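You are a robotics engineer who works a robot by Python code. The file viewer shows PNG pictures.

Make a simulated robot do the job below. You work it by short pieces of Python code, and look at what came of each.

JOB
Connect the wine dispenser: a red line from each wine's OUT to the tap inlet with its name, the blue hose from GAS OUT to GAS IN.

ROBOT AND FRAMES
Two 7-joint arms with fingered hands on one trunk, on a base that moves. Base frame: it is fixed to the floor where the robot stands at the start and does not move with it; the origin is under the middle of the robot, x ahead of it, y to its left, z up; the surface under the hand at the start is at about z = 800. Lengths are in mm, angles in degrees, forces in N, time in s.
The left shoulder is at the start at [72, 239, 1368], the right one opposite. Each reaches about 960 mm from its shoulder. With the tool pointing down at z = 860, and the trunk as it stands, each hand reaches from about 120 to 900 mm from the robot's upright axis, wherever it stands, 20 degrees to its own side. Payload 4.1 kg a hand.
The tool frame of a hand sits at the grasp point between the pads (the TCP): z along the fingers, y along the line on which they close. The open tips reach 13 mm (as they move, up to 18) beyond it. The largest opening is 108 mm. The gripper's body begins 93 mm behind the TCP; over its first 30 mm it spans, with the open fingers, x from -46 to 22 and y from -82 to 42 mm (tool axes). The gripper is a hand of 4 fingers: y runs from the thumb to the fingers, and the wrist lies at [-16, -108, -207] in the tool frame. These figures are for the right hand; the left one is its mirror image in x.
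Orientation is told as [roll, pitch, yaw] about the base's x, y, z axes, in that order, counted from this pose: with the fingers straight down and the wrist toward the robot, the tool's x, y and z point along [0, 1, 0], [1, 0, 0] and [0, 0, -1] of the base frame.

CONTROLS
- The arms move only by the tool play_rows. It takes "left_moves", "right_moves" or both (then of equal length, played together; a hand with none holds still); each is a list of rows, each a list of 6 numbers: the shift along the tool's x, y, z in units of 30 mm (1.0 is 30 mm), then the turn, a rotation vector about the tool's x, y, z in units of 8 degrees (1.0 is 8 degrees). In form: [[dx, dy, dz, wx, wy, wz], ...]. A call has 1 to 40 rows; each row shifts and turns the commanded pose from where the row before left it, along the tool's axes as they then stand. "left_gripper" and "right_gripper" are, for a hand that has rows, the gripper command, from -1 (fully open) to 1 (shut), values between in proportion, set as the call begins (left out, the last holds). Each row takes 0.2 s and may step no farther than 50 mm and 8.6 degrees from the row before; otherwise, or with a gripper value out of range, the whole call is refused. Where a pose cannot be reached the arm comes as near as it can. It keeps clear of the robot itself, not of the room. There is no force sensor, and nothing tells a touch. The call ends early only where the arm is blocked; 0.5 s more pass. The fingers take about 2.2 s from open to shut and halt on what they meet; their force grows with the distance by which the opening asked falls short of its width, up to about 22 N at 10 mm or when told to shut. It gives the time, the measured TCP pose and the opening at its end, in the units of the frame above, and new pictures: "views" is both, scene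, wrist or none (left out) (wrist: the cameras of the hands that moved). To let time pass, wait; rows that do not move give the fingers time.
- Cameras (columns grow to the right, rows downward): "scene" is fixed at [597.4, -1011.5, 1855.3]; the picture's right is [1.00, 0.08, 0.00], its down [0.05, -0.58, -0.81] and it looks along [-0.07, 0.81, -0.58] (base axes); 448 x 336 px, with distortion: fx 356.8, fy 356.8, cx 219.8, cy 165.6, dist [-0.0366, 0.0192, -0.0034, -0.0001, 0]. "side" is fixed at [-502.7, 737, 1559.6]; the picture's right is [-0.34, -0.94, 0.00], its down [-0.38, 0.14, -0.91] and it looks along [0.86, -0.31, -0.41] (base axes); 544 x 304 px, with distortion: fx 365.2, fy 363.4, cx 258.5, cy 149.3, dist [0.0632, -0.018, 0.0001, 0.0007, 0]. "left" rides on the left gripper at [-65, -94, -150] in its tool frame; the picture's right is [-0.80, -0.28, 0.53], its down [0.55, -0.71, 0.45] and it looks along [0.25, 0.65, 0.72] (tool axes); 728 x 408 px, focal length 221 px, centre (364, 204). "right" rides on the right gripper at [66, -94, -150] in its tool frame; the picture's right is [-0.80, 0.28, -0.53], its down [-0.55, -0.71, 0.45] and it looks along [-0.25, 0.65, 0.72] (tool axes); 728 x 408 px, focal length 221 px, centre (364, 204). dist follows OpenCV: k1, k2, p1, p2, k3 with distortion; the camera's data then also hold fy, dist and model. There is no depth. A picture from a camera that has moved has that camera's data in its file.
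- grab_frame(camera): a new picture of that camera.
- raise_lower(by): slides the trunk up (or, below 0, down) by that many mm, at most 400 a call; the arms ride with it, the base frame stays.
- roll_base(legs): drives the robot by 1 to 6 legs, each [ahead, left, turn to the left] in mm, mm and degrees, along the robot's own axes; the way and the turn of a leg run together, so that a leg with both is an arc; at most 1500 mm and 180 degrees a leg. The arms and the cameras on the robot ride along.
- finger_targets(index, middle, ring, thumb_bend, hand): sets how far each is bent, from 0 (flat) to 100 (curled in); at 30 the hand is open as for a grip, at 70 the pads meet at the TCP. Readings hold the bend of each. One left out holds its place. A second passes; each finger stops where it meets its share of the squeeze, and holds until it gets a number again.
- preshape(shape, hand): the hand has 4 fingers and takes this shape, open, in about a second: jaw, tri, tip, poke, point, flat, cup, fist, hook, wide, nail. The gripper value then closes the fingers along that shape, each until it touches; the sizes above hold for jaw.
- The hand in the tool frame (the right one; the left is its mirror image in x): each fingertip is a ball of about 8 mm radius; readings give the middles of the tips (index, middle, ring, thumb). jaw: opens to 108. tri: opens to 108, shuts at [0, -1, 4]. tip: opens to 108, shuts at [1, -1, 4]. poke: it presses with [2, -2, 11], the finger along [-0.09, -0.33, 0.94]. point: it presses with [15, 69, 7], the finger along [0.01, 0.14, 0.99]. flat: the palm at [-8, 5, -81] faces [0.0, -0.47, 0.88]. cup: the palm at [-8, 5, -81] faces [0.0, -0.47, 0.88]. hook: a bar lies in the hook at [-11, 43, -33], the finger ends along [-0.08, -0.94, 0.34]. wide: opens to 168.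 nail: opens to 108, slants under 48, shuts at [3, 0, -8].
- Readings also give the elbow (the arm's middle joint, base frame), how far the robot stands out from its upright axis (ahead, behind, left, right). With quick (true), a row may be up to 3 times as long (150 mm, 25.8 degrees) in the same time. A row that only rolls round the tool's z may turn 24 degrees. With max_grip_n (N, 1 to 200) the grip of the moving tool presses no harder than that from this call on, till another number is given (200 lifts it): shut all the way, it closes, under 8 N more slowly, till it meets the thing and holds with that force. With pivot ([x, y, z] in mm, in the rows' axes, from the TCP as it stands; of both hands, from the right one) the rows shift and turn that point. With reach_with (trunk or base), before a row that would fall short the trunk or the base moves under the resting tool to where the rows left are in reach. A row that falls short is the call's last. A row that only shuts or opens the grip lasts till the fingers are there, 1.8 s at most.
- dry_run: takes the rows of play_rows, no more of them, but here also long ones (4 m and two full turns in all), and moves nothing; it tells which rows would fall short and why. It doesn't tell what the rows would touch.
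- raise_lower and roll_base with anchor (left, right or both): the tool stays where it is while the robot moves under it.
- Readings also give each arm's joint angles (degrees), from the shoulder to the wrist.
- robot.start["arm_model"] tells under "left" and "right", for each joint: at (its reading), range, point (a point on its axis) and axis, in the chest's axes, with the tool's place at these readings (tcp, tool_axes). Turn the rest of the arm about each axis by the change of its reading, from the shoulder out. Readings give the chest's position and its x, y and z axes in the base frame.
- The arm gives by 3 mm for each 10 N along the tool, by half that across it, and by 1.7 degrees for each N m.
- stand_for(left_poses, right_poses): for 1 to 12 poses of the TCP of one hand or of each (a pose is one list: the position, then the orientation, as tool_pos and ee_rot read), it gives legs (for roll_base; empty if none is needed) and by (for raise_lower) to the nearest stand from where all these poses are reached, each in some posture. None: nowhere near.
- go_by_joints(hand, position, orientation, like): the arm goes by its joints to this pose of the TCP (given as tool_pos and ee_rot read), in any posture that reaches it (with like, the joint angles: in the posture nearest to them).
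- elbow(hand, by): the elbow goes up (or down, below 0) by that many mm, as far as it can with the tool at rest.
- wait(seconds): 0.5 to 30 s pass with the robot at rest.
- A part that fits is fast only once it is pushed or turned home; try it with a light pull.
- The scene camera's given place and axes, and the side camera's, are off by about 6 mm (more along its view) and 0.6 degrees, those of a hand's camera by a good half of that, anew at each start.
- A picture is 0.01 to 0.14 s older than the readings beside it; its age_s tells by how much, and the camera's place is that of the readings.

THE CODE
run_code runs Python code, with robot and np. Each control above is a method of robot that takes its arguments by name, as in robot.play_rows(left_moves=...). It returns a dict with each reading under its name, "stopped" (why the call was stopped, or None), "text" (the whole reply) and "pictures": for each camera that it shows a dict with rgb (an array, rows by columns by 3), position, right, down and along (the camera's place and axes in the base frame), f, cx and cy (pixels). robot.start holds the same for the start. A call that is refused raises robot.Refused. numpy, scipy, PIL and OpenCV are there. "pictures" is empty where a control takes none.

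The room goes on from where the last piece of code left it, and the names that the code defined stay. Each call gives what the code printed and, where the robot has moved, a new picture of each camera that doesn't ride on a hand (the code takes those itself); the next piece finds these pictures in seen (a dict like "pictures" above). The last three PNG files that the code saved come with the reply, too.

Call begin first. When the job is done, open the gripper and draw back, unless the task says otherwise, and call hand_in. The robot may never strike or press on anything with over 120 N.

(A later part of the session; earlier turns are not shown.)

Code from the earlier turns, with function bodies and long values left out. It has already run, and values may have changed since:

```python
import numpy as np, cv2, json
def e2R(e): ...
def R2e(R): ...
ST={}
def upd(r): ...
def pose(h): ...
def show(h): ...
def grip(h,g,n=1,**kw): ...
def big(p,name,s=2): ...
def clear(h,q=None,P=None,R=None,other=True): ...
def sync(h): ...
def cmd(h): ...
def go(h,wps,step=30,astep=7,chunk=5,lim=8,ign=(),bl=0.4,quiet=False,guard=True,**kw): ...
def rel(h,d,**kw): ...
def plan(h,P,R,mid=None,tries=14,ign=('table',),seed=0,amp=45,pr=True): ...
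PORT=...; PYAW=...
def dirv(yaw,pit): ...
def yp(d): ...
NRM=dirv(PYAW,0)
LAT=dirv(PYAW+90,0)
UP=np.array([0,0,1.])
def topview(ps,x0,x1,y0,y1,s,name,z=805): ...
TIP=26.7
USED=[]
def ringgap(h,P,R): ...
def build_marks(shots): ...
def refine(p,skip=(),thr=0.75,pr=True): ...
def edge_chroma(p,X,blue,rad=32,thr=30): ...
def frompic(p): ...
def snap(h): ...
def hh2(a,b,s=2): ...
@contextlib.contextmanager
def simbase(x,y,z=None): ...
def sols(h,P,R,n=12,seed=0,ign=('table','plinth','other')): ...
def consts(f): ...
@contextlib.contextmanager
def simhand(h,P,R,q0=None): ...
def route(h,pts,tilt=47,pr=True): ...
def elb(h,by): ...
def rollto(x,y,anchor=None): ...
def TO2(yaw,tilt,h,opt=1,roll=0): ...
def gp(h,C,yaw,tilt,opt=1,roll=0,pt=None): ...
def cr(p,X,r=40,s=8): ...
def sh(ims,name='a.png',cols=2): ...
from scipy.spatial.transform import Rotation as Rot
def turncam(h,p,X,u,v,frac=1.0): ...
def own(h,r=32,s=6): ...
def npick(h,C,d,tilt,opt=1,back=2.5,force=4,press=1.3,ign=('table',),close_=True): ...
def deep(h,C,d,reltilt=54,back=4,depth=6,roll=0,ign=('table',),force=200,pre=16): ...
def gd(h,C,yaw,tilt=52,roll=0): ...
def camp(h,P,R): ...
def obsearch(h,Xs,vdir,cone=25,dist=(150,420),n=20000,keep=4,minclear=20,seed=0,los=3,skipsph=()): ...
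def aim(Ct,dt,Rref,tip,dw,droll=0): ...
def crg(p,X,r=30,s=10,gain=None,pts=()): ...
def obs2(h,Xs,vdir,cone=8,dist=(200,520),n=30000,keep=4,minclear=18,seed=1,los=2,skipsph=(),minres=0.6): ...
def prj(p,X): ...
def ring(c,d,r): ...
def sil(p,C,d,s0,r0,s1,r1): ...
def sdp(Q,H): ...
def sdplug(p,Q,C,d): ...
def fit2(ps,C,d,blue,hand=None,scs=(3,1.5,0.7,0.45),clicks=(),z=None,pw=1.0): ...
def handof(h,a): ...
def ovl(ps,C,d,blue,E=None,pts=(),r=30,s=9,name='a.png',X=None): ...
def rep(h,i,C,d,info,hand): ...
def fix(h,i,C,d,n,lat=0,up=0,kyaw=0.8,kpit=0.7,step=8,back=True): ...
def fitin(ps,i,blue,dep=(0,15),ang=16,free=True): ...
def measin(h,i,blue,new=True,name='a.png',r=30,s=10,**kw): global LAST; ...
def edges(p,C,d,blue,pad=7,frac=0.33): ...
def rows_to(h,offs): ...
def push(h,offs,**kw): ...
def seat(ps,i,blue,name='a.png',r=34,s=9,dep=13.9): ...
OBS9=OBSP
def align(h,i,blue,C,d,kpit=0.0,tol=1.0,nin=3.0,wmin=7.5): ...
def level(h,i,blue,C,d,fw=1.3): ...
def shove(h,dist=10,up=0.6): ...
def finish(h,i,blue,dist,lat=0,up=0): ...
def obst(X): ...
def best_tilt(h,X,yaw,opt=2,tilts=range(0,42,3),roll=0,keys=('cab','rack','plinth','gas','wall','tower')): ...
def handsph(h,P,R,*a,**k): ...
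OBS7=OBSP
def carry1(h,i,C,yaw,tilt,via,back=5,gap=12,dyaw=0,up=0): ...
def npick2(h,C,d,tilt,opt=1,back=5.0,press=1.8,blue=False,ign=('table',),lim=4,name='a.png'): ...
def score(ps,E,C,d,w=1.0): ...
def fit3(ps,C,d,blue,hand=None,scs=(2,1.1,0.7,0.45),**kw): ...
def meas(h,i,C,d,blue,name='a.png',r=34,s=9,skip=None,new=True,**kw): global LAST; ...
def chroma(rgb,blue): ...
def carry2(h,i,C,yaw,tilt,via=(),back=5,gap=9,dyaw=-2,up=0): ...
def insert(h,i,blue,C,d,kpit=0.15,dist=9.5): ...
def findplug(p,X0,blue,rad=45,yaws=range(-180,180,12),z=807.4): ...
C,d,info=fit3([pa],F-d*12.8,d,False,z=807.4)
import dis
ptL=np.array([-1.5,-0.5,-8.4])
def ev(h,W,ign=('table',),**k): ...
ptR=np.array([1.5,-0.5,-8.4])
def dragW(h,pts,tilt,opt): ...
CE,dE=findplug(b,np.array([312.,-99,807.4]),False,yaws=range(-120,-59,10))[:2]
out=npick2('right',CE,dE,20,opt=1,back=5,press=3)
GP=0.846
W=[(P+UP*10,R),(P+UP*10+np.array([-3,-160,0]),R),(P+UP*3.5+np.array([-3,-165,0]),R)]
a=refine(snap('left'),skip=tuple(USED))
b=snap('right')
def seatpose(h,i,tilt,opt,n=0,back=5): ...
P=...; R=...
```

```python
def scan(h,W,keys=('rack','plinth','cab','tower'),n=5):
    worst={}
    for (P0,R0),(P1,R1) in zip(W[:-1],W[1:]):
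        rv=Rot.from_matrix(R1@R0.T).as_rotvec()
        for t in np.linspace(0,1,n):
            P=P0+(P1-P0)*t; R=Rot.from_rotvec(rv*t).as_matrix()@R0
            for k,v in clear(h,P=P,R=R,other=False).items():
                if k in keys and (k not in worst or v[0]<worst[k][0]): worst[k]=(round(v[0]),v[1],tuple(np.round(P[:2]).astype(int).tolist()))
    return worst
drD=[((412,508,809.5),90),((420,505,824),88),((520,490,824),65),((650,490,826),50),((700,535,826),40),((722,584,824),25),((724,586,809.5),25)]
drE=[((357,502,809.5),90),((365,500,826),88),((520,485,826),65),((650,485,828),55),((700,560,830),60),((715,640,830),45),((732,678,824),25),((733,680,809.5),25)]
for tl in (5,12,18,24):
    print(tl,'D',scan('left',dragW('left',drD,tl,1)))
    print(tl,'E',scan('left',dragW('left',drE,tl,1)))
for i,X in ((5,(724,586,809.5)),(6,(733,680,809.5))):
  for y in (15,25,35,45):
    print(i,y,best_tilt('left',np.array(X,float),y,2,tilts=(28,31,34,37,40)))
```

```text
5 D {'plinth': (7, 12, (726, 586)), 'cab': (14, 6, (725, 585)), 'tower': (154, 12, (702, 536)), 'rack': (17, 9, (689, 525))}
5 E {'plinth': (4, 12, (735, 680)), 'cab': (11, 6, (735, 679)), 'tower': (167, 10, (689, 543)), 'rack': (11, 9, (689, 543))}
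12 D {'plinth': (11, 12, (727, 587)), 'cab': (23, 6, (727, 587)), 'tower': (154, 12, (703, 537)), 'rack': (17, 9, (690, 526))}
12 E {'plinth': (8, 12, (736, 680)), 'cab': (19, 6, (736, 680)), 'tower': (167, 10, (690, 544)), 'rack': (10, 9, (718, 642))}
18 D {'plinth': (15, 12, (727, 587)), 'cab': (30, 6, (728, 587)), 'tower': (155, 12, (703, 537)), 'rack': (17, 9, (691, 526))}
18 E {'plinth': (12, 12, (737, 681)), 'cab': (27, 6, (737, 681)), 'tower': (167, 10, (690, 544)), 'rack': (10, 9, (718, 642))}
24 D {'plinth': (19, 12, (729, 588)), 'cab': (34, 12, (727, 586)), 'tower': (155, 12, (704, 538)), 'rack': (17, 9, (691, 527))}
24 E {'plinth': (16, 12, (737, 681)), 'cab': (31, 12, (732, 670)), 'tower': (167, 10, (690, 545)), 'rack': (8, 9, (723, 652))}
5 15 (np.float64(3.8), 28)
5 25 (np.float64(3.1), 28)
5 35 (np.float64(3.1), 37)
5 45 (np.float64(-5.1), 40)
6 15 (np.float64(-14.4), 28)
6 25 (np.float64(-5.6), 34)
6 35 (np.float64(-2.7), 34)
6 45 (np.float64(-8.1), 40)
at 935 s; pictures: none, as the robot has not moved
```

```python
for i in (5,6):
  for tl in (28,31,34):
    W=[seatpose('left',i,tl,2,n=n) for n in (-9,16)]
    print(i,tl,scan('left',W,n=3))
def pathOUT(i,C0,y0,tl,z=842):
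    pts=[(C0,y0),(C0+UP*12,y0),((600,470,z),y0),((680,505,z),25),((722,560,z),10)]
    if i==6: pts+=[((735,630,z+2),8)]
    return dragW('left',pts,tl,2)+[seatpose('left',i,tl,2,n=-9)]
for i in (5,6):
  for tl in (28,31,34):
    print(i,tl,scan('left',pathOUT(i,np.array([530,455,809.5]),35,tl)))
```

```text
5 28 {'plinth': (7, 14, (769, 593)), 'cab': (11, 0, (769, 593)), 'tower': (109, 0, (769, 593)), 'rack': (32, 6, (744, 594))}
5 31 {'plinth': (7, 14, (770, 593)), 'cab': (20, 0, (770, 593)), 'tower': (114, 0, (770, 593)), 'rack': (28, 6, (745, 594))}
5 34 {'plinth': (7, 14, (770, 593)), 'cab': (28, 0, (770, 593)), 'tower': (119, 0, (770, 593)), 'rack': (23, 6, (745, 594))}
6 28 {'plinth': (7, 14, (775, 683)), 'cab': (11, 0, (775, 683)), 'tower': (180, 0, (775, 683)), 'rack': (19, 6, (750, 684))}
6 31 {'plinth': (7, 14, (775, 683)), 'cab': (20, 0, (775, 683)), 'tower': (185, 0, (775, 683)), 'rack': (15, 6, (750, 684))}
6 34 {'plinth': (7, 14, (776, 683)), 'cab': (28, 0, (776, 683)), 'tower': (190, 0, (776, 683)), 'rack': (11, 6, (751, 684))}
5 28 {'plinth': (32, 14, (744, 594)), 'cab': (29, 0, (724, 561)), 'tower': (81, 0, (682, 507)), 'rack': (14, 12, (703, 534))}
5 31 {'plinth': (32, 14, (745, 594)), 'cab': (37, 0, (725, 561)), 'tower': (88, 0, (693, 520)), 'rack': (12, 12, (714, 547))}
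5 34 {'plinth': (32, 14, (745, 594)), 'cab': (46, 0, (725, 561)), 'tower': (94, 0, (694, 520)), 'rack': (11, 12, (715, 548))}
6 28 {'plinth': (32, 14, (750, 684)), 'cab': (24, 0, (738, 631)), 'tower': (81, 0, (682, 507)), 'rack': (14, 12, (703, 534))}
6 31 {'plinth': (32, 14, (750, 684)), 'cab': (33, 0, (738, 631)), 'tower': (88, 0, (693, 520)), 'rack': (12, 12, (714, 547))}
6 34 {'plinth': (32, 14, (751, 684)), 'cab': (41, 0, (738, 631)), 'tower': (94, 0, (694, 520)), 'rack': (9, 6, (748, 671))}
at 935 s; pictures: none, as the robot has not moved
```

```python
qL2=np.array([21.5,11,-37.6,84.8,-25,-94.1,133.2])
P2,R2=np.array([739.,504.4,832.3]),e2R([-31,0,84.4])
for bx,by in ((89,304),(89,260)):
 with simbase(bx,by,1303):
  with simhand('left',P2,R2,qL2):
    for X in ((560,480),(490,475)):
      for y in (40,50,60):
        P,R=gp('left',np.array([*X,809.5]),y,29,2,pt=ptL)
        print(bx,by,X,y,ev('left',[(P+UP*60,R),(P,R)],ign=('table','other')))
```

```text
89 304 (560, 480) 40 err 0 marg 0 clear 36 ('rack', 12, 0) q [   6.  -21.  -14.   80.  -62. -109.  151.] elb [219. 395. 954.]
89 304 (560, 480) 50 err 18 marg 0 clear 38 ('rack', 12, 0) q [  11.  -23.   -9.   75.  -60. -113.  158.] elb [244. 384. 964.]
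89 304 (560, 480) 60 err 39 marg 0 clear 37 ('rack', 12, 1) q [  13.  -23.   -6.   73.  -57. -115.  166.] elb [257. 384. 968.]
89 304 (490, 475) 40 err 0 marg 0 clear 34 ('rack', 12, 0) q [  -6.  -22.  -22.   89.  -65. -109.  150.] elb [150. 390. 950.]
89 304 (490, 475) 50 err 21 marg 0 clear 34 ('rack', 12, 0) q [  -2.  -23.  -18.   86.  -63. -115.  158.] elb [175. 383. 954.]
89 304 (490, 475) 60 err 42 marg 0 clear 36 ('rack', 12, 0) q [  -1.  -23.  -16.   85.  -60. -115.  165.] elb [179. 384. 954.]
89 260 (560, 480) 40 err 0 marg 0 clear 36 ('rack', 12, 0) q [   5.  -17.  -13.   84.  -59. -109.  147.] elb [217. 379. 943.]
89 260 (560, 480) 50 err 1 marg 0 clear 38 ('rack', 12, 0) q [  10.  -22.   -3.   79.  -63. -109.  152.] elb [239. 347. 960.]
89 260 (560, 480) 60 err 22 marg 0 clear 37 ('rack', 12, 1) q [  15.  -23.    1.   74.  -61. -114.  161.] elb [265. 344. 968.]
89 260 (490, 475) 40 err 0 marg 0 clear 34 ('rack', 12, 0) q [  -6.  -17.  -20.   94.  -62. -109.  147.] elb [147. 375. 940.]
89 260 (490, 475) 50 err 6 marg 0 clear 34 ('rack', 12, 0) q [  -3.  -22.  -12.   89.  -65. -111.  152.] elb [170. 345. 951.]
89 260 (490, 475) 60 err 27 marg 0 clear 36 ('rack', 12, 0) q [   1.  -23.   -9.   87.  -62. -115.  159.] elb [191. 343. 954.]
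at 935 s; pictures: none, as the robot has not moved
```

```python
a=refine(snap('left'),skip=tuple(USED),pr=False)
CDl,dD=findplug(a,np.array([413.,513,807.4]),False,yaws=range(60,121,10))[:2]
CEl,dEl=findplug(a,np.array([357.,507,807.4]),False,yaws=range(60,121,10))[:2]
npick2('left',CDl,dD,22,opt=1,back=5,press=3); show('left')
```

```text
plug [410.3 510.8 807.4] [85.7 -1.6] [78]
plug [355.  504.7 807.4] [84.2 -3.1] [102]
off [2.3 0.5 0. ] lag z 1.3 mid z 811.8 ax 3.6 lat -0.4 yaw 1.8 map ax 5.1 lat -0.1 [67]
left [409.6 508.6 803.2] [22.3  0.4 -4. ] w 27.2 elb [ 288.5  758.5 1150.9] q [  36.8   42.2 -105.8  111.5   -7.5  -89.3   98.5] t 939.2
at 939 s; pictures: scene, side, a.png
```

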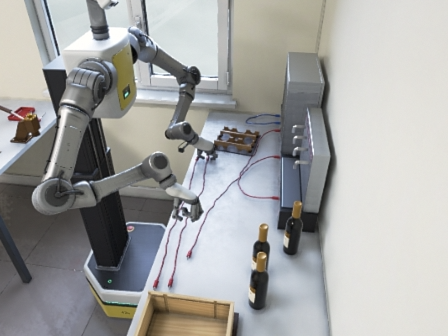

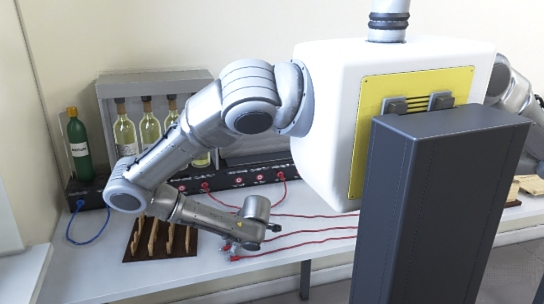

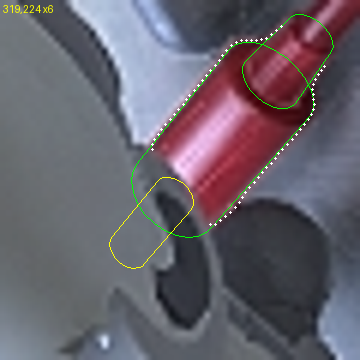

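```python
def pinchpt(h):
    P,R=cmd(h); return P+R@(ptL if h=='left' else ptR)
c0=pinchpt('left'); print(c0)
pts=[((c0[0],c0[1],821),86),((480,495,821),60),((556,478,821),28),((558,479,811),28)]
W=dragW('left',pts,22,1)
print(scan('left',W), ev('left',W))
grip('left',GP,max_grip_n=200); print(ST['left_grip_width'])
go('left',W,ign=('table',),chunk=40,step=12,astep=5,lim=2,quiet=True); print(ST['left_grip_width'])
own('left')
grip('left',0.48,max_grip_n=200)
rel('left',UP*60,ign=('table',),quiet=True)
a=refine(snap('left'),skip=tuple(USED),pr=False)
topview([a],300,800,200,700,1.8,'b.png',z=805)
```

```text
[408.5 504.4 809.2]
{'plinth': (175, 12, (562, 481)), 'cab': (183, 12, (562, 480)), 'tower': (268, 12, (562, 481)), 'rack': (56, 9, (562, 481))} err 0 marg 34 clear 56 ('rack', 9, 10) q [  52.   47. -110.   87.  -29.  -22.   82.] elb [ 348.  762. 1234.]
14.2
11.8
at 947 s; pictures: scene, side, b.png
```

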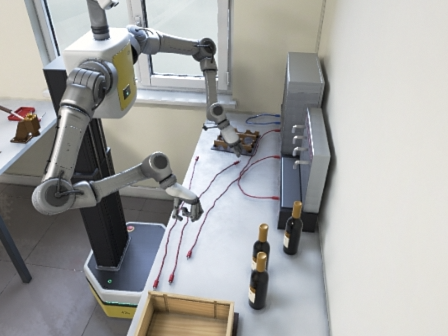

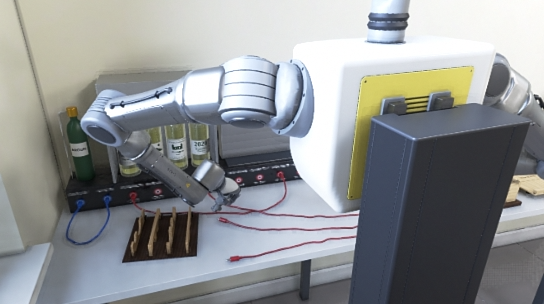

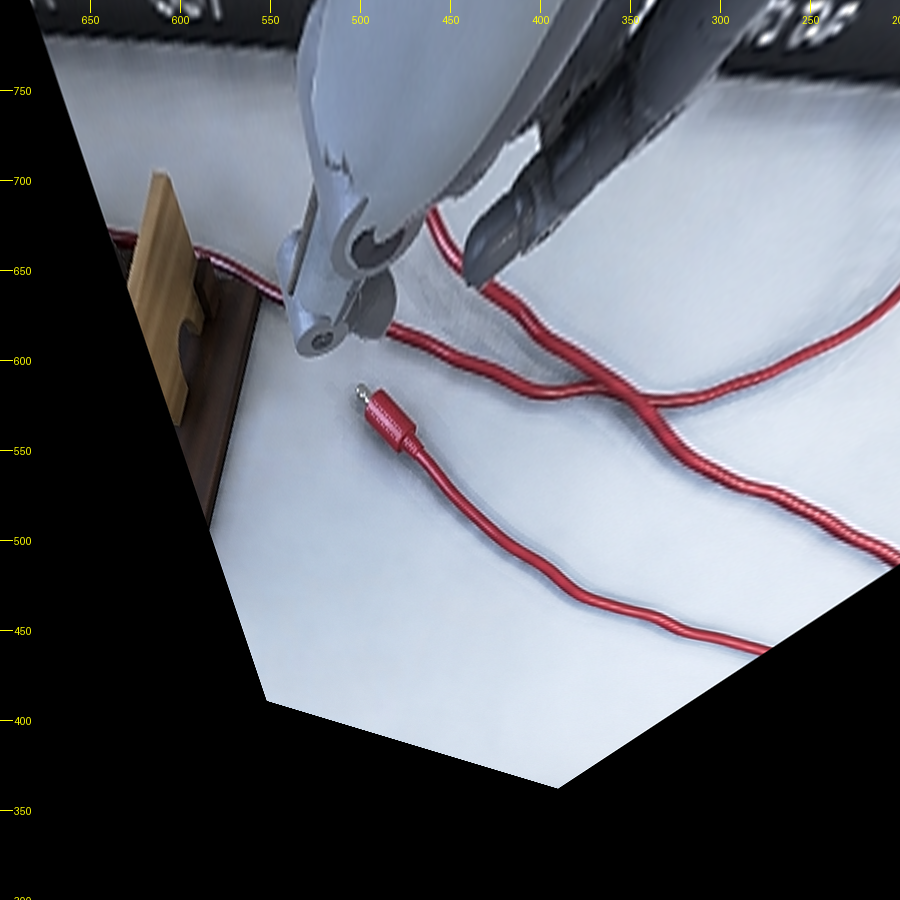

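```python
CDl,dD=findplug(a,np.array([565.,483,807.4]),False,yaws=range(10,70,10))[:2]
npick2('left',CEl,dEl,22,opt=1,back=5,press=3); show('left')
```

```text
plug [563.1 483.6 807.4] [42.  -1.5] [87]
off [ 0.3 -0.9 -0. ] lag z 1.4 mid z 808.7 ax 4.2 lat -0.1 yaw 0.7 map ax 4.9 lat 0.7 [69]
left [355.8 504.6 802.7] [21.6 -0.4 -5.7] w 30.5 elb [ 222.3  768.1 1112.9] q [ 24.9  42.7 -99.7 114.1 -18.4 -91.3  91.9] t 952.2
at 952 s; pictures: scene, side, a.png
```

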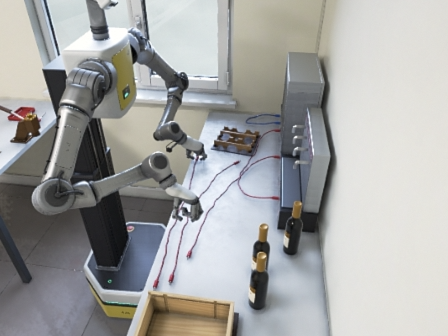

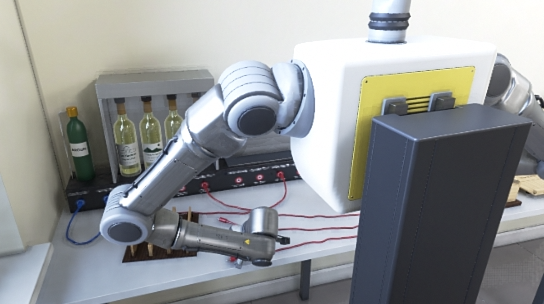

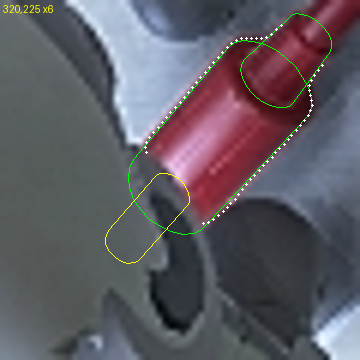

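```python
c0=pinchpt('left'); print(c0)
pts=[((c0[0],c0[1],821),84),((420,505,821),55),((486,490,821),18),((488,490,811),18)]
W=dragW('left',pts,22,1)
print(scan('left',W), ev('left',W))
grip('left',GP,max_grip_n=200); print(ST['left_grip_width'])
go('left',W,ign=('table',),chunk=40,step=12,astep=5,lim=2,quiet=True); print(ST['left_grip_width'])
grip('left',0.48,max_grip_n=200)
rel('left',UP*70,ign=('table',),quiet=True)
a=refine(snap('left'),skip=tuple(USED),pr=False)
topview([a],300,800,200,700,1.8,'b.png',z=805)
CEl,dEl=findplug(a,np.array([493.,493,807.4]),False,yaws=range(0,70,10))[:2]
```

```text
[354.7 500.2 808.6]
{'plinth': (250, 12, (492, 491)), 'cab': (257, 12, (492, 491)), 'tower': (336, 6, (490, 491)), 'rack': (54, 9, (492, 491))} err 0 marg 29 clear 54 ('rack', 9, 12) q [  45.   54. -105.   94.  -37.  -18.   74.] elb [ 302.  802. 1226.]
16.4
12.2
plug [497.2 498.  807.4] [42.1 -0.5] [90]
at 960 s; pictures: scene, side, b.png, a.png
```

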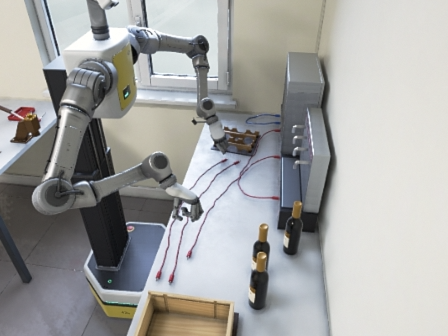

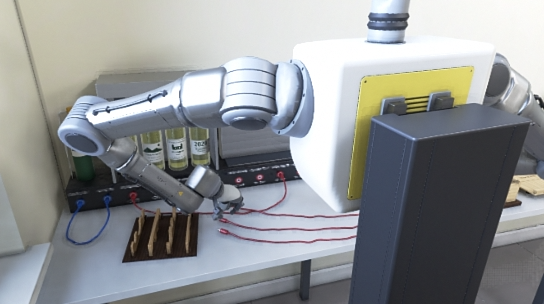

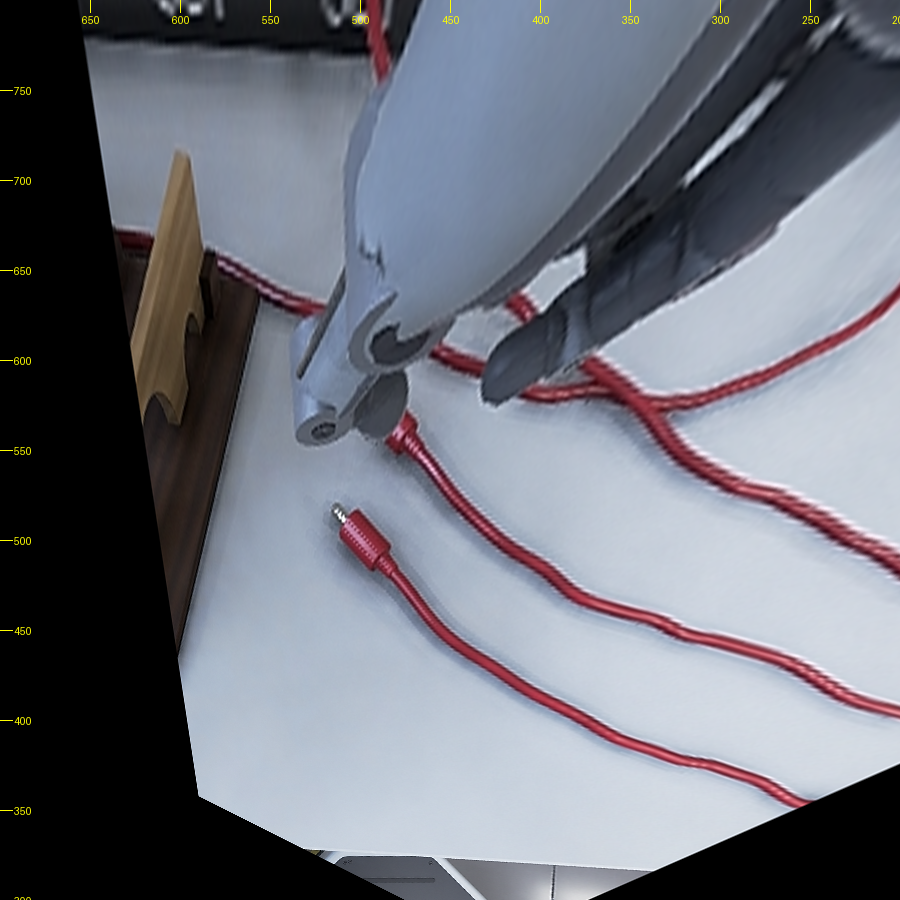

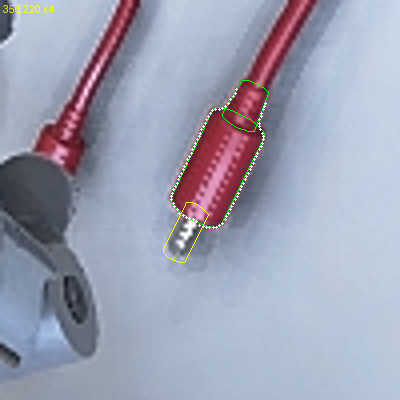

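```python
rel('left',np.array([40,0,100.]),quiet=True)
W=[(np.array([570.,500,990]),e2R([0,-25,0]))]
print(ev('left',W))
go('left',W,quiet=True); show('left')
elb('left',-200)
W=[(np.array([600.,500,970]),e2R([-28,-5,70]))]
print(ev('left',W))
```

```text
err 0 marg 25 clear 139 ('wall', 27, 4) q [ 43.  58. -90. 119. -21. -72. 110.] elb [ 292.  820. 1240.]
left [570.7 500.2 989.7] [  0.  -25.   -0.1] w 27.6 elb [ 296.6  822.9 1242.9] q [ 44.3  57.7 -92.  120.  -21.4 -72.6 110.6] t 964.2
elbow None [127.9, 717.2, 1043.6] [  5.  30. -38. 118. -22. -61.  56.] dp [ 1.2 -0.8 -1.3] {}
err 0 marg 19 clear 137 ('rack', 14, 10) q [  9.  -4. -20. 100. -44. -84.  96.] elb [ 152.  498. 1013.]
at 966 s; pictures: scene, side
```

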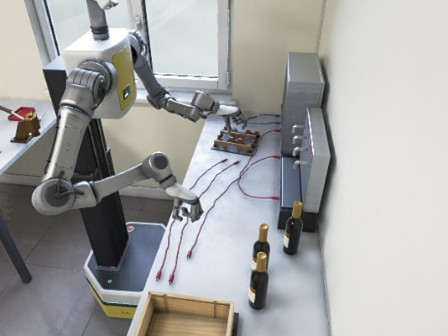

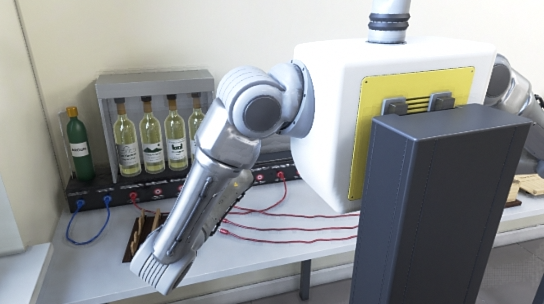

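```python
go('left',W,quiet=True); show('left'); show('right')
for bz in (1383,1340,1303):
 with simbase(89,260,bz):
  with simhand('left',P2,R2,qL2):
    P,R=gp('left',np.array([563,483,809.5]),42,29,2,pt=ptL)
    W=[(P+UP*60,R),(P,R)]
    print(bz,'pickD',ev('left',W,ign=('table','other')))
    W+=pathOUT(6,np.array([563,483,809.5]),42,29)[2:]+[seatpose('left',6,29,2,n=16)]
    print(bz,'seat6',ev('left',W,ign=('table','other')))
  qO=np.array([68,51.2,-106.9,76.2,-119.9,-76.7,154.])
  with simhand('right',OBS9[0]-LAT*450,OBS9[1],qO):
    for i in (5,6):
      print(bz,'obs',i,ev('right',[(OBS9[0]-LAT*90*(9-i),OBS9[1])],ign=('table','other')))
```

```text
left [600.5 499.4 968.5] [-28.4  -5.   69.9] w 27.6 elb [ 188.5  600.2 1021.6] q [ 14.1  11.9 -36.  103.3 -30.9 -95.7 111.9] t 970.1
right [ 406.  -102.   950.8] [-20.1   0.1  -3.2] w 28.7 elb [  37.5 -252.7 1171.5] q [ -9.9  58.5 -35.2 133.   -4.9 -77.9  54. ] t 970.1
1383 pickD err 0 marg 0 clear 36 ('rack', 12, 0) q [   8.   -9.  -21.   71.  -43. -107.  164.] elb [ 235.  426. 1015.]
1383 seat6 err 0 marg 0 clear 8 ('plinth', 14, 22) q [ 20.  20. -21.  64. -20. -66. 126.] elb [ 323.  607. 1055.]
1383 obs 5 err 0 marg 22 clear 63 ('tower', 15, 2) q [  63.   30. -104.   60. -118.  -73.  150.] elb [ 509.  -85. 1237.]
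1383 obs 6 err 0 marg 22 clear 63 ('tower', 15, 5) q [  63.   20. -102.   52. -117.  -68.  149.] elb [ 515.  -17. 1221.]
1340 pickD err 0 marg 0 clear 36 ('rack', 12, 0) q [   7.  -14.  -15.   77.  -53. -108.  155.] elb [226. 397. 977.]
1340 seat6 err 0 marg 0 clear 8 ('plinth', 14, 22) q [ 20.  15. -11.  71. -24. -70. 115.] elb [ 318.  584. 1003.]
1340 obs 5 err 0 marg 24 clear 63 ('tower', 15, 2) q [  66.   34. -103.   68. -116.  -69.  148.] elb [ 515. -104. 1226.]
1340 obs 6 err 0 marg 24 clear 63 ('tower', 15, 5) q [  67.   24. -101.   61. -114.  -65.  147.] elb [ 526.  -37. 1208.]
1303 pickD err 0 marg 0 clear 36 ('rack', 12, 0) q [   7.  -18.  -11.   83.  -59. -109.  148.] elb [224. 375. 946.]
1303 seat6 err 0 marg 0 clear 8 ('plinth', 14, 22) q [ 20.  12.  -4.  77. -27. -73. 107.] elb [322. 563. 963.]
1303 obs 5 err 0 marg 25 clear 63 ('tower', 15, 2) q [  69.   38. -103.   73. -114.  -67.  147.] elb [ 519. -118. 1216.]
1303 obs 6 err 0 marg 25 clear 63 ('tower', 15, 5) q [  70.   27. -100.   67. -112.  -62.  145.] elb [ 533.  -51. 1197.]
at 970 s; pictures: scene, side
```

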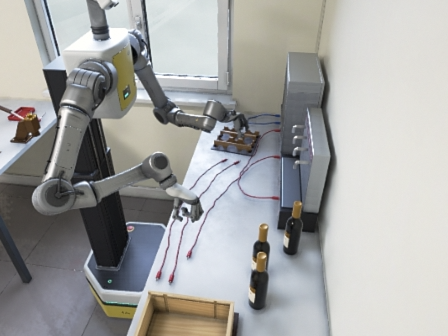

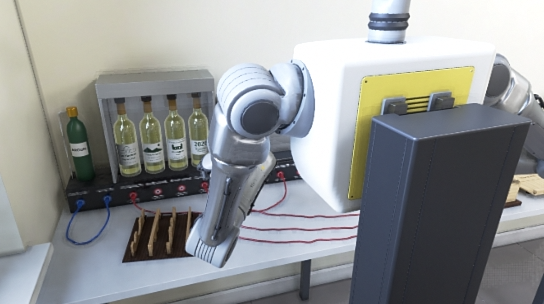

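```python
upd(robot.raise_lower(by=-40)); sync('left'); sync('right')
OB5=(OBS9[0]-LAT*360,OBS9[1])
W=plan('right',OB5[0]+np.array([-150,-60,30]),OB5[1],tries=30)
```

```text
plan right {'err': np.float64(0.0), 'marg': np.float64(11.0), 'clear': np.float64(117.0), 'ck': ('other', 14, 19), 'speed': np.float64(9.0), 'q': array([ 11.,  22., -24.,  88., -34.,  54.,  18.]), 'n': np.int64(20), 'endm': np.float64(45.0), 'elb': array([174., -64., 996.])}
at 971 s; pictures: scene, side
```

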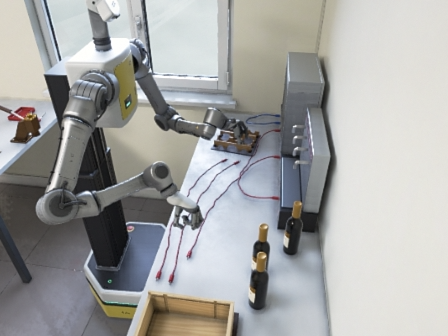

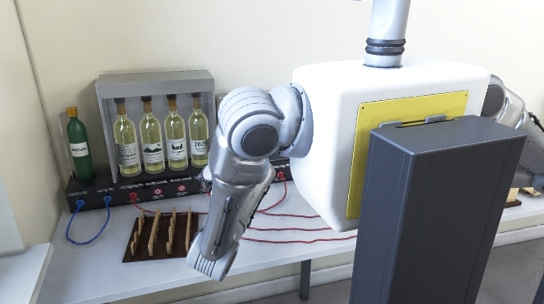

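```python
go('right',W,quiet=True); show('right')
rollto(85,260)
show('right');show('left')
P,R=gp('left',CDl+UP*2,42,29,2,pt=ptL)
W=[(P+UP*70,R)]
print(ev('left',W)); print(ev('right',[OB5]))
```

```text
right [ 573.2  246.3 1083. ] [-89.8 -44.6 136.3] w 28.7 elb [170.4 -66.7 998.2] q [ 11.   22.6 -25.   89.3 -32.9  53.6  17.4] t 977.9
base None [87.7, 257.3, -0.0] [92.2, 259.1, 1343.9]
right [ 661.1  198.8 1084.2] [-89.7 -44.7 136.1] w 28.7 elb [ 260.4 -111.9  998.5] q [ 10.9  22.8 -24.9  89.5 -33.   53.5  17.6] t 979.8
left [692.4 452.1 929.4] [-28.1  -4.9  69.7] w 27.6 elb [281.9 554.9 985.1] q [ 14.2  12.2 -36.4 103.6 -30.8 -96.2 111.9] t 979.8
err 0 marg 0 clear 86 ('rack', 14, 8) q [   7.  -15.  -15.   88.  -57. -115.  146.] elb [231. 390. 982.]
err 0 marg 34 clear 34 ('other', 10, 4) q [ 22.  11. -29.  71. -33.  53.  10.] elb [ 331.  -26. 1001.]
at 980 s; pictures: scene, side
```

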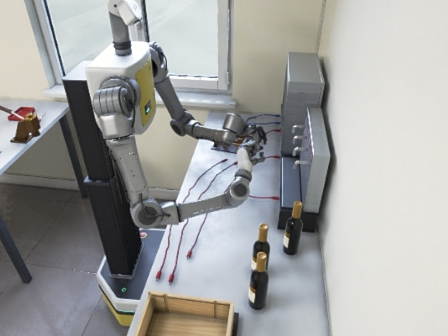

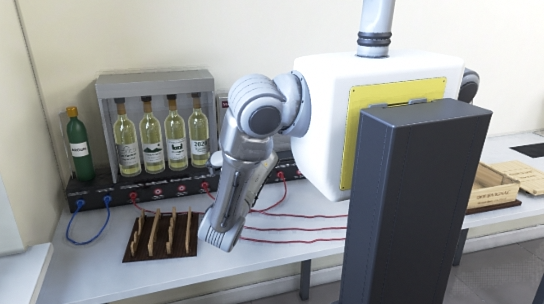

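```python
P,R=gp('left',CDl+UP*2,39,31,2,pt=ptL)
W=[(P+np.array([30,0,60]),gp('left',CDl,25,31,2)[1]),(P+UP*35,R)]
print(ev('left',W))
go('left',W,quiet=True,ign=('table',)); show('left')
a=refine(snap('left'),skip=tuple(USED),pr=False)
CDl,dD=findplug(a,CDl,False,yaws=range(10,70,10))[:2]
npick2('left',CDl,dirv(min(yp(dD)[0],40),0),31,opt=2,back=5,press=3); show('left')
```

```text
err 0 marg 0 clear 65 ('rack', 14, 8) q [   6.   -7.  -25.   85.  -47. -115.  155.] elb [226. 434. 972.]
left [566.  486.3 835.9] [-31.4  -0.1 128.9] w 27.6 elb [223.  431.9 972.4] q [   5.9   -7.2  -24.7   86.   -47.8 -115.   154.8] t 982.5
plug [620.7 482.6 807.4] [65.4  0.1] [14]
off [-0.1 -0.5 -0. ] lag z 1.0 mid z 809.6 ax 13.5 lat 4.5 yaw 13.3 map ax 6.5 lat 1.4 [6]
left [621.1 480.7 801.3] [-31.2   0.4 130. ] w 28.4 elb [291.8 461.6 982.7] q [  16.5   -1.8  -30.7   72.3  -31.  -114.9  167.8] t 985.5
at 986 s; pictures: scene, side, a.png
```

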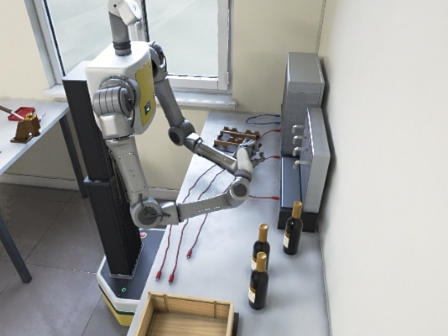

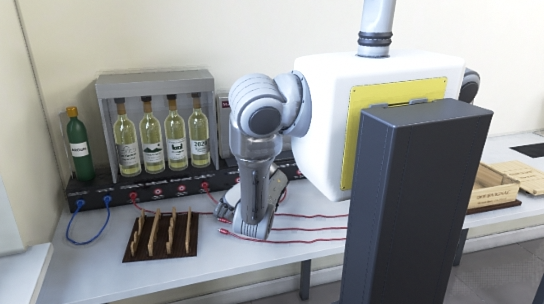

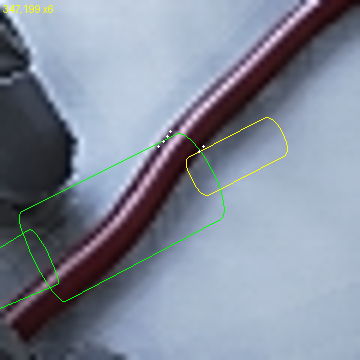

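```python
rel('left',UP*35,ign=('table',),quiet=True)
CDl=np.array([563.1,483.6,807.4]); dD=dirv(42,0)
P,R=gp('left',CDl+UP*2,36,31,2,pt=ptL)
go('left',[(P+UP*35-dD*45,R)],quiet=True,ign=('table',)); show('left')
a=refine(snap('left'),skip=tuple(USED),pr=False)
topview([a],400,800,300,700,2,'b.png',z=805)
C_,d_,info=fit2([a],CDl,dD,False,z=807.4); print(C_,yp(d_),info['n'])
ovl([a],C_,d_,False,E=info['E'],r=50,s=5)
```

```text
t: 987.8
left_tool_pos: [588.1, 471.9, 833.0]
left_ee_rot: [-30.8, 0.0, 128.6]
left_grip_width: 27.9
left_shape: nail
left_bend: [68.0, 93.0, 95.0, 29.0]
left_fingertips: [[-0.6, 21.9, -8.3], [8.9, -4.0, -50.4], [27.2, -7.6, -60.2], [1.1, -22.1, -8.6]]
left_joint angles: [9.9, -7.4, -25.4, 81.3, -44.6, -115.7, 157.3]
left_elbow: [247.6, 433.3, 975.2]
left hand out of reach, approached as far as the arm can: row 2 (row 2: the arm would meet the robot's body; short by 13.0 mm and 1.0 degrees)
right_tool_pos: [663.5, 198.3, 1083.5]
right_ee_rot: [-89.5, -44.8, 136.1]
right_grip_width: 28.7
right_
wanted [531.8 455.7 836.4]
Traceback (most recent call last):
  File "code255", line 4, in <module>
    go('left',[(P+UP*35-dD*45,R)],quiet=True,ign=('table',)); show('left')
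    ~~^^^^^^^^^^^^^^^^^^^^^^^^^^^^^^^^^^^^^^^^^^^^^^^^^^^^^^
Guard: stopped
at 988 s; pictures: scene, side
```

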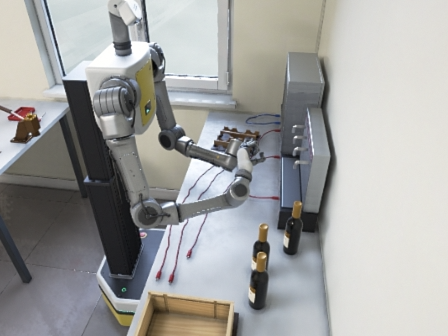

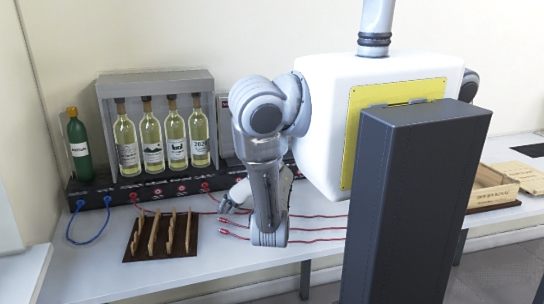

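```python
sync('left')
P0,R0=cmd('left')
go('left',[(P0,gp('left',CDl,25,34,2)[1])],quiet=True,ign=('table',)); show('left')
elb('left',-40)
P,R=gp('left',CDl+UP*2,30,33,2,pt=ptL)
W=[(P+UP*35-dD*45,R)]
print(ev('left',W))
```

```text
left [587.3 471.7 834.3] [-30.8   0.  128.6] w 27.9 elb [247.8 434.8 974.5] q [   9.9   -7.4  -25.4   81.4  -44.7 -115.7  157.2] t 988.3
Traceback (most recent call last):
  File "code256", line 3, in <module>
    go('left',[(P0,gp('left',CDl,25,34,2)[1])],quiet=True,ign=('table',)); show('left')
    ~~^^^^^^^^^^^^^^^^^^^^^^^^^^^^^^^^^^^^^^^^^^^^^^^^^^^^^^^^^^^^^^^^^^^
Guard: row 5 of 17: {} ikerr 29 q [  19.  -23.    7.   77.  -51. -113.  172.]
at 988 s; pictures: scene, side
```

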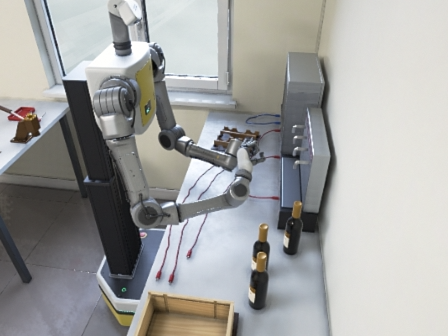

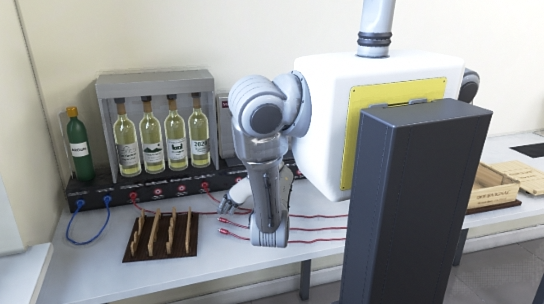

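```python
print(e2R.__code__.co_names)
R0=np.array([[0,1,0],[1,0,0],[0,0,-1.]])
print(R2e(e2R([10,20,30])), R2e(pose('left')[1]), ST['left_ee_rot'])
import types
used={}
def walk(c):
    s=set()
    for ins in dis.get_instructions(c):
        if ins.opname=='LOAD_GLOBAL': s.add(ins.argval)
    for k in c.co_consts:
        if hasattr(k,'co_code'): s|=walk(k)
    return s
G=globals()
for n,f in list(G.items()):
    if isinstance(f,types.FunctionType) and f.__globals__ is G:
        for g in walk(f.__code__):
            if g in G and not callable(G[g]) and not isinstance(G[g],types.ModuleType): used.setdefault(g,[]).append(n)
for k,v in used.items(): print(k,type(G[k]).__name__,v[:6])
```

```text
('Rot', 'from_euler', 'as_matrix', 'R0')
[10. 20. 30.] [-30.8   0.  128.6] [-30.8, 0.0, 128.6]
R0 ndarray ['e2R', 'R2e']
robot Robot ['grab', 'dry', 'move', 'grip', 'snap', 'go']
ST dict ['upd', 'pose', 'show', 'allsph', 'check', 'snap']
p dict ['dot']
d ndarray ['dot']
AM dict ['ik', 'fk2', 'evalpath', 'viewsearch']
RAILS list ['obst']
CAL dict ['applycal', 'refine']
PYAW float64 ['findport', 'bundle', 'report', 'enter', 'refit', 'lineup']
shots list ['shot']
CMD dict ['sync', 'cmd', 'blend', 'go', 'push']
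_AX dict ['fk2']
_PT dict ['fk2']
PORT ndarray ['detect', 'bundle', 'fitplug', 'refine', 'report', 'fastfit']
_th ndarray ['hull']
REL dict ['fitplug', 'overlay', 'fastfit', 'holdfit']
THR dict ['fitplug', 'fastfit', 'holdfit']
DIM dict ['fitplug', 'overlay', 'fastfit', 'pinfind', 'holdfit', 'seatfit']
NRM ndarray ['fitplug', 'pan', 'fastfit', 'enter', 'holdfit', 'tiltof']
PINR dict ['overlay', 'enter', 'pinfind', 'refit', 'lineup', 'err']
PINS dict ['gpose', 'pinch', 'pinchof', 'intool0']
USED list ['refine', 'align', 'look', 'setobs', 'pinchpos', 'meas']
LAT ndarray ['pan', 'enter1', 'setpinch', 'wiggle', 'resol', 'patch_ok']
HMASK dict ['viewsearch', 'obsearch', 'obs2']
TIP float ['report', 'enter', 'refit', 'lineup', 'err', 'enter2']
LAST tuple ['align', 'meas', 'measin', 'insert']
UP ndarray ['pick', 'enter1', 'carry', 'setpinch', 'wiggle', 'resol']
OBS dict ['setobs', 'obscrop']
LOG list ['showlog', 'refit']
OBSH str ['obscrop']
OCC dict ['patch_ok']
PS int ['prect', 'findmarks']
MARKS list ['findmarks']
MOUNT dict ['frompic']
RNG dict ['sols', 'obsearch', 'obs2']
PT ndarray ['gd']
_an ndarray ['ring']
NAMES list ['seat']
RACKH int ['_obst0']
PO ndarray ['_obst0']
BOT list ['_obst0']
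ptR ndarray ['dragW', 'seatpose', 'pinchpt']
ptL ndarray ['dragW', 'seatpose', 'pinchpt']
at 988 s; pictures: none, as the robot has not moved
```

```python
sync('left')
Pa,Ra_=cmd('left')
go('left',[(Pa,gp('left',CDl,25,33,2)[1])],quiet=True,ign=('table',)); show('left')
elb('left',-30)
P,R=gp('left',CDl+UP*2,30,33,2,pt=ptL)
W=[(P+UP*35-dD*45,R)]
print(ev('left',W))
```

```text
left [587.3 471.5 834.5] [-32.9   0.2 114.9] w 27.9 elb [217.8 467.4 964.7] q [   5.3   -1.7  -32.6   88.3  -44.8 -109.3  150.9] t 989.2
elbow None [217.8, 467.4, 964.7] [   5.   -2.  -33.   88.  -45. -109.  151.] dp [-0.2 -0.   0.1] {'table': (33, 15)}
err 0 marg 1 clear 84 ('rack', 14, 0) q [  -0.   -4.  -35.   92.  -49. -114.  154.] elb [182. 449. 964.]
at 990 s; pictures: scene, side
```

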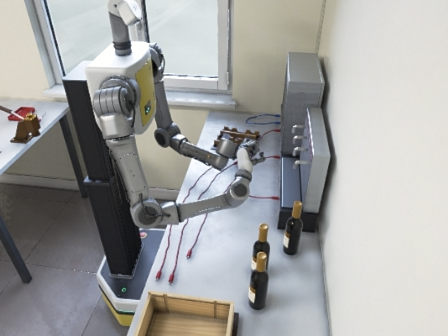

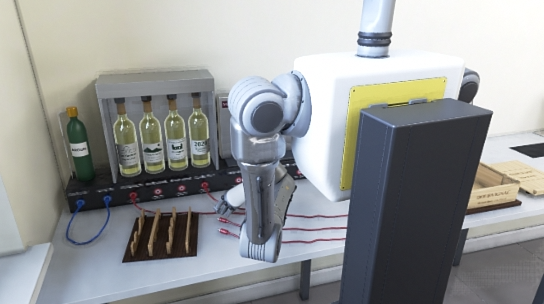

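```python
for by,bz in ((257,1343),(257,1390),(200,1343),(200,1390),(160,1390)):
  with simbase(87,by,bz):
    for Cx in (CDl,CEl):
      P,R=gp('left',Cx+UP*2,40,31,2,pt=ptL)
      print(by,bz,ev('left',[(P+UP*35,R)],ign=('table','other')))
    W=pathOUT(6,np.array([563,483,809.5]),42,29)[2:]+[seatpose('left',6,29,2,n=16)]
    print('    seat6',ev('left',W,ign=('table','other')))
    print('    obs6',ev('right',[(OBS9[0]-LAT*270,OBS9[1])],ign=('table','other')))
```

```text
257 1343 err 0 marg 0 clear 67 ('rack', 14, 2) q [   7.   -8.  -23.   84.  -47. -115.  155.] elb [227. 429. 972.]
257 1343 err 0 marg 0 clear 66 ('rack', 14, 3) q [  -3.   -7.  -26.   95.  -51. -115.  153.] elb [160. 436. 964.]
    seat6 err 0 marg 0 clear 8 ('plinth', 14, 14) q [ 20.  20. -17.  72. -19. -71. 120.] elb [ 319.  608. 1015.]
    obs6 err 0 marg 24 clear 63 ('tower', 15, 6) q [ 26.   1. -31.  63. -34.  50.   5.] elb [ 348.   38. 1010.]
257 1390 err 0 marg 4 clear 67 ('rack', 14, 2) q [   7.   -6.  -25.   77.  -42. -111.  163.] elb [ 229.  439. 1018.]
257 1390 err 0 marg 3 clear 66 ('rack', 14, 3) q [  -3.   -4.  -29.   88.  -45. -112.  161.] elb [ 163.  453. 1009.]
    seat6 err 0 marg 4 clear 8 ('plinth', 14, 14) q [ 21.  22. -24.  63. -18. -65. 129.] elb [ 325.  612. 1066.]
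    obs6 err 0 marg 23 clear 63 ('tower', 15, 6) q [ 27.  -0. -31.  53. -31.  57.  -1.] elb [ 349.   51. 1058.]
200 1343 err 0 marg 0 clear 67 ('rack', 14, 2) q [   6.   -1.  -22.   89.  -42. -115.  153.] elb [224. 418. 967.]
200 1343 err 0 marg 0 clear 66 ('rack', 14, 3) q [  -3.    1.  -25.   99.  -45. -115.  152.] elb [159. 430. 960.]
    seat6 err 0 marg 0 clear 8 ('plinth', 14, 14) q [ 20.  26. -18.  69. -13. -67. 121.] elb [ 318.  589. 1030.]
    obs6 err 0 marg 18 clear 63 ('tower', 15, 6) q [ 29.  -5. -32.  57. -34.  49.   1.] elb [ 356.   23. 1020.]
200 1390 err 0 marg 6 clear 67 ('rack', 14, 2) q [   6.   -1.  -23.   81.  -40. -109.  159.] elb [ 221.  417. 1013.]
200 1390 err 0 marg 6 clear 66 ('rack', 14, 3) q [  -4.    1.  -25.   91.  -43. -109.  158.] elb [ 155.  431. 1007.]
    seat6 err 0 marg 6 clear 8 ('plinth', 14, 14) q [ 21.  26. -22.  60. -15. -60. 127.] elb [ 325.  581. 1077.]
    obs6 err 0 marg 16 clear 63 ('tower', 15, 6) q [ 30.  -7. -32.  47. -31.  56.  -6.] elb [ 358.   37. 1071.]
160 1390 err 0 marg 8 clear 67 ('rack', 14, 2) q [   5.    3.  -21.   83.  -38. -107.  157.] elb [ 217.  402. 1012.]
160 1390 err 0 marg 8 clear 66 ('rack', 14, 3) q [  -4.    4.  -22.   93.  -40. -107.  156.] elb [ 151.  414. 1007.]
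    seat6 err 0 marg 7 clear 8 ('plinth', 14, 14) q [ 22.  28. -21.  57. -12. -56. 125.] elb [ 328.  556. 1086.]
    obs6 err 0 marg 12 clear 63 ('tower', 15, 6) q [ 33. -11. -31.  40. -30.  56.  -9.] elb [ 367.   29. 1086.]
at 990 s; pictures: none, as the robot has not moved
```

```python
upd(robot.raise_lower(by=47)); sync('left'); sync('right')
rollto(87,230)
P,R=gp('left',CDl+UP*2,33,31,2,pt=ptL)
W=[(P+UP*35-dD*45,R)]
print(ev('left',W))
go('left',W,quiet=True,ign=('table',)); show('left')
a=refine(snap('left'),skip=tuple(USED),pr=True)
topview([a],400,800,300,700,2,'b.png',z=805)
C_,d_,info=fit2([a],CDl,dD,False,z=807.4); print(C_,yp(d_),info['n'])
ovl([a],C_,d_,False,E=info['E'],r=50,s=5)
```

```text
base None [86.7, 229.0, 0.0] [91.6, 228.4, 1387.7]
err 0 marg 6 clear 99 ('rack', 14, 2) q [  -0.   -3.  -31.   86.  -45. -109.  158.] elb [ 183.  430. 1007.]
left [532.8 457.  832.4] [-31.1  -0.1 123. ] w 27.9 elb [ 189.4  445.1 1005.8] q [   0.3   -1.3  -33.7   86.7  -42.3 -111.3  160.1] t 993.3
refine left ports [5, 6] marks 9 e [-0.6 -0.4 -0.5  0.   0.1 -0. ] med res 0.09 px
[561.8 484.8 807.4] [44.  -1.2] [93]
at 993 s; pictures: scene, side, b.png, a.png
```

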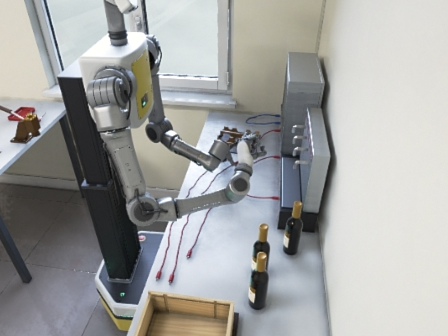

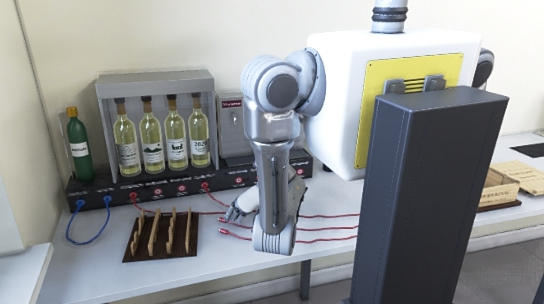

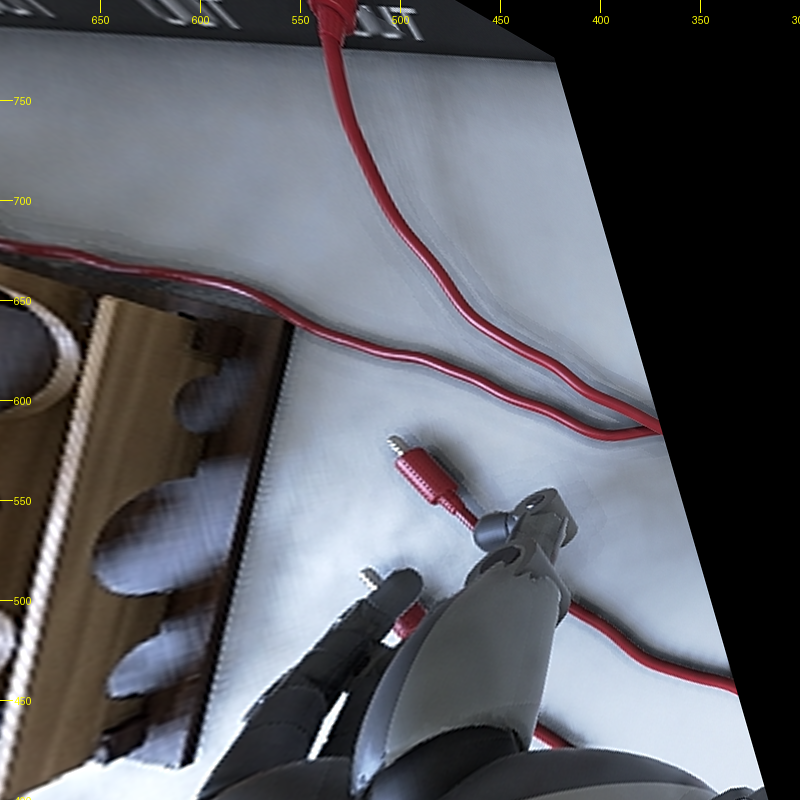

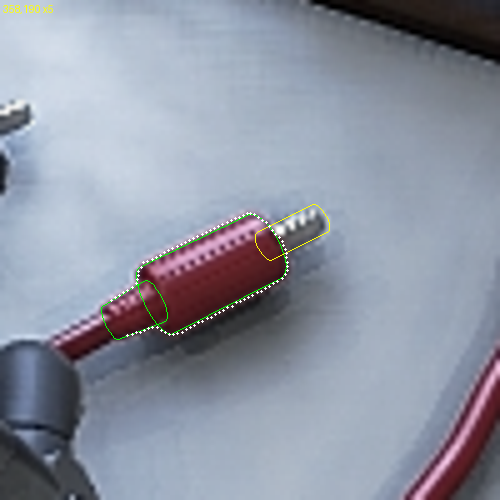

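```python
CDl=C_.copy()
npick2('left',CDl,dirv(41,0),30,opt=2,back=5,press=3); show('left')
print(ev('right',[OB5]))
c0=pinchpt('left')
def pathOUT2(i,c0,y0,tl,z=842):
    pts=[((c0[0],c0[1],822),y0),((610,490,z-4),y0-8),((680,515,z+2),22),((722,562,z+2),8)]
    if i==6: pts+=[((735,630,z+2),6)]
    return dragW('left',pts,tl,2)+[seatpose('left',i,tl,2,n=-9)]
W=pathOUT2(5,c0,41,30)
print(scan('left',W))
with simhand('right',OB5[0],OB5[1]):
    print(ev('left',W))
```

```text
off [ 0.2 -1.  -0. ] lag z 0.9 mid z 808.9 ax 4.1 lat 0.1 yaw 0.9 map ax 3.9 lat -0.6 [85]
left [561.5 484.5 801.2] [-29.9   0.1 131. ] w 28.4 elb [ 229.5  442.  1010.8] q [   6.7   -1.7  -27.8   75.8  -36.1 -109.5  166.8] t 995.8
err 0 marg 29 clear 63 ('tower', 15, 5) q [ 23.   6. -30.  61. -32.  58.   3.] elb [ 334.  -24. 1044.]
{'plinth': (32, 14, (744, 594)), 'cab': (38, 0, (725, 563)), 'tower': (92, 0, (683, 517)), 'rack': (10, 12, (704, 540))}
err 0 marg 8 clear 12 ('rack', 12, 7) q [ 17.  21. -31.  74. -20. -74. 135.] elb [ 301.  585. 1051.]
at 996 s; pictures: scene, side, a.png
```

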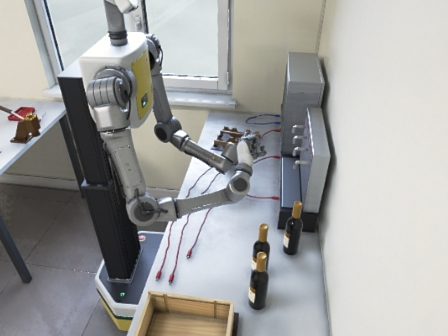

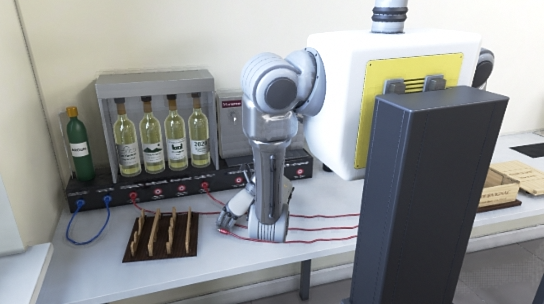

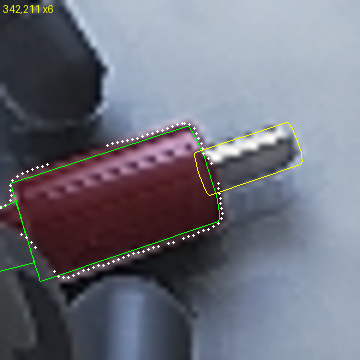

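```python
W=pathOUT2(5,c0,41,30,z=847)
with simhand('right',OB5[0],OB5[1]):
    print(ev('left',W,ign=('table','rack','plinth','cab')))
go('right',[OB5],quiet=True)
grip('left',GP,max_grip_n=200); print(ST['left_grip_width'])
go('left',W,ign=('table',),chunk=40,step=12,astep=5,lim=2,quiet=True); print(ST['left_grip_width'])
dn=dirv(PYAW+3,3); Cn=PORT[5]-NRM*9-dn*TIP
C1,d1,e=meas('left',5,Cn,dn,False,name='a.png')
```

```text
err 0 marg 7 clear 59 ('other', 37, 3) q [ 17.  21. -31.  74. -20. -74. 135.] elb [ 301.  585. 1051.]
15.3
12.2
t 1005.4 w 12.2 tip n -10.2 lat 2.4 up 3.2 | yaw 3.8 pit 11.5 | off ax 4.3 lat 0.6 up -2.8 [71, 48] [0.3 0. ]
at 1006 s; pictures: scene, side, a.png
```

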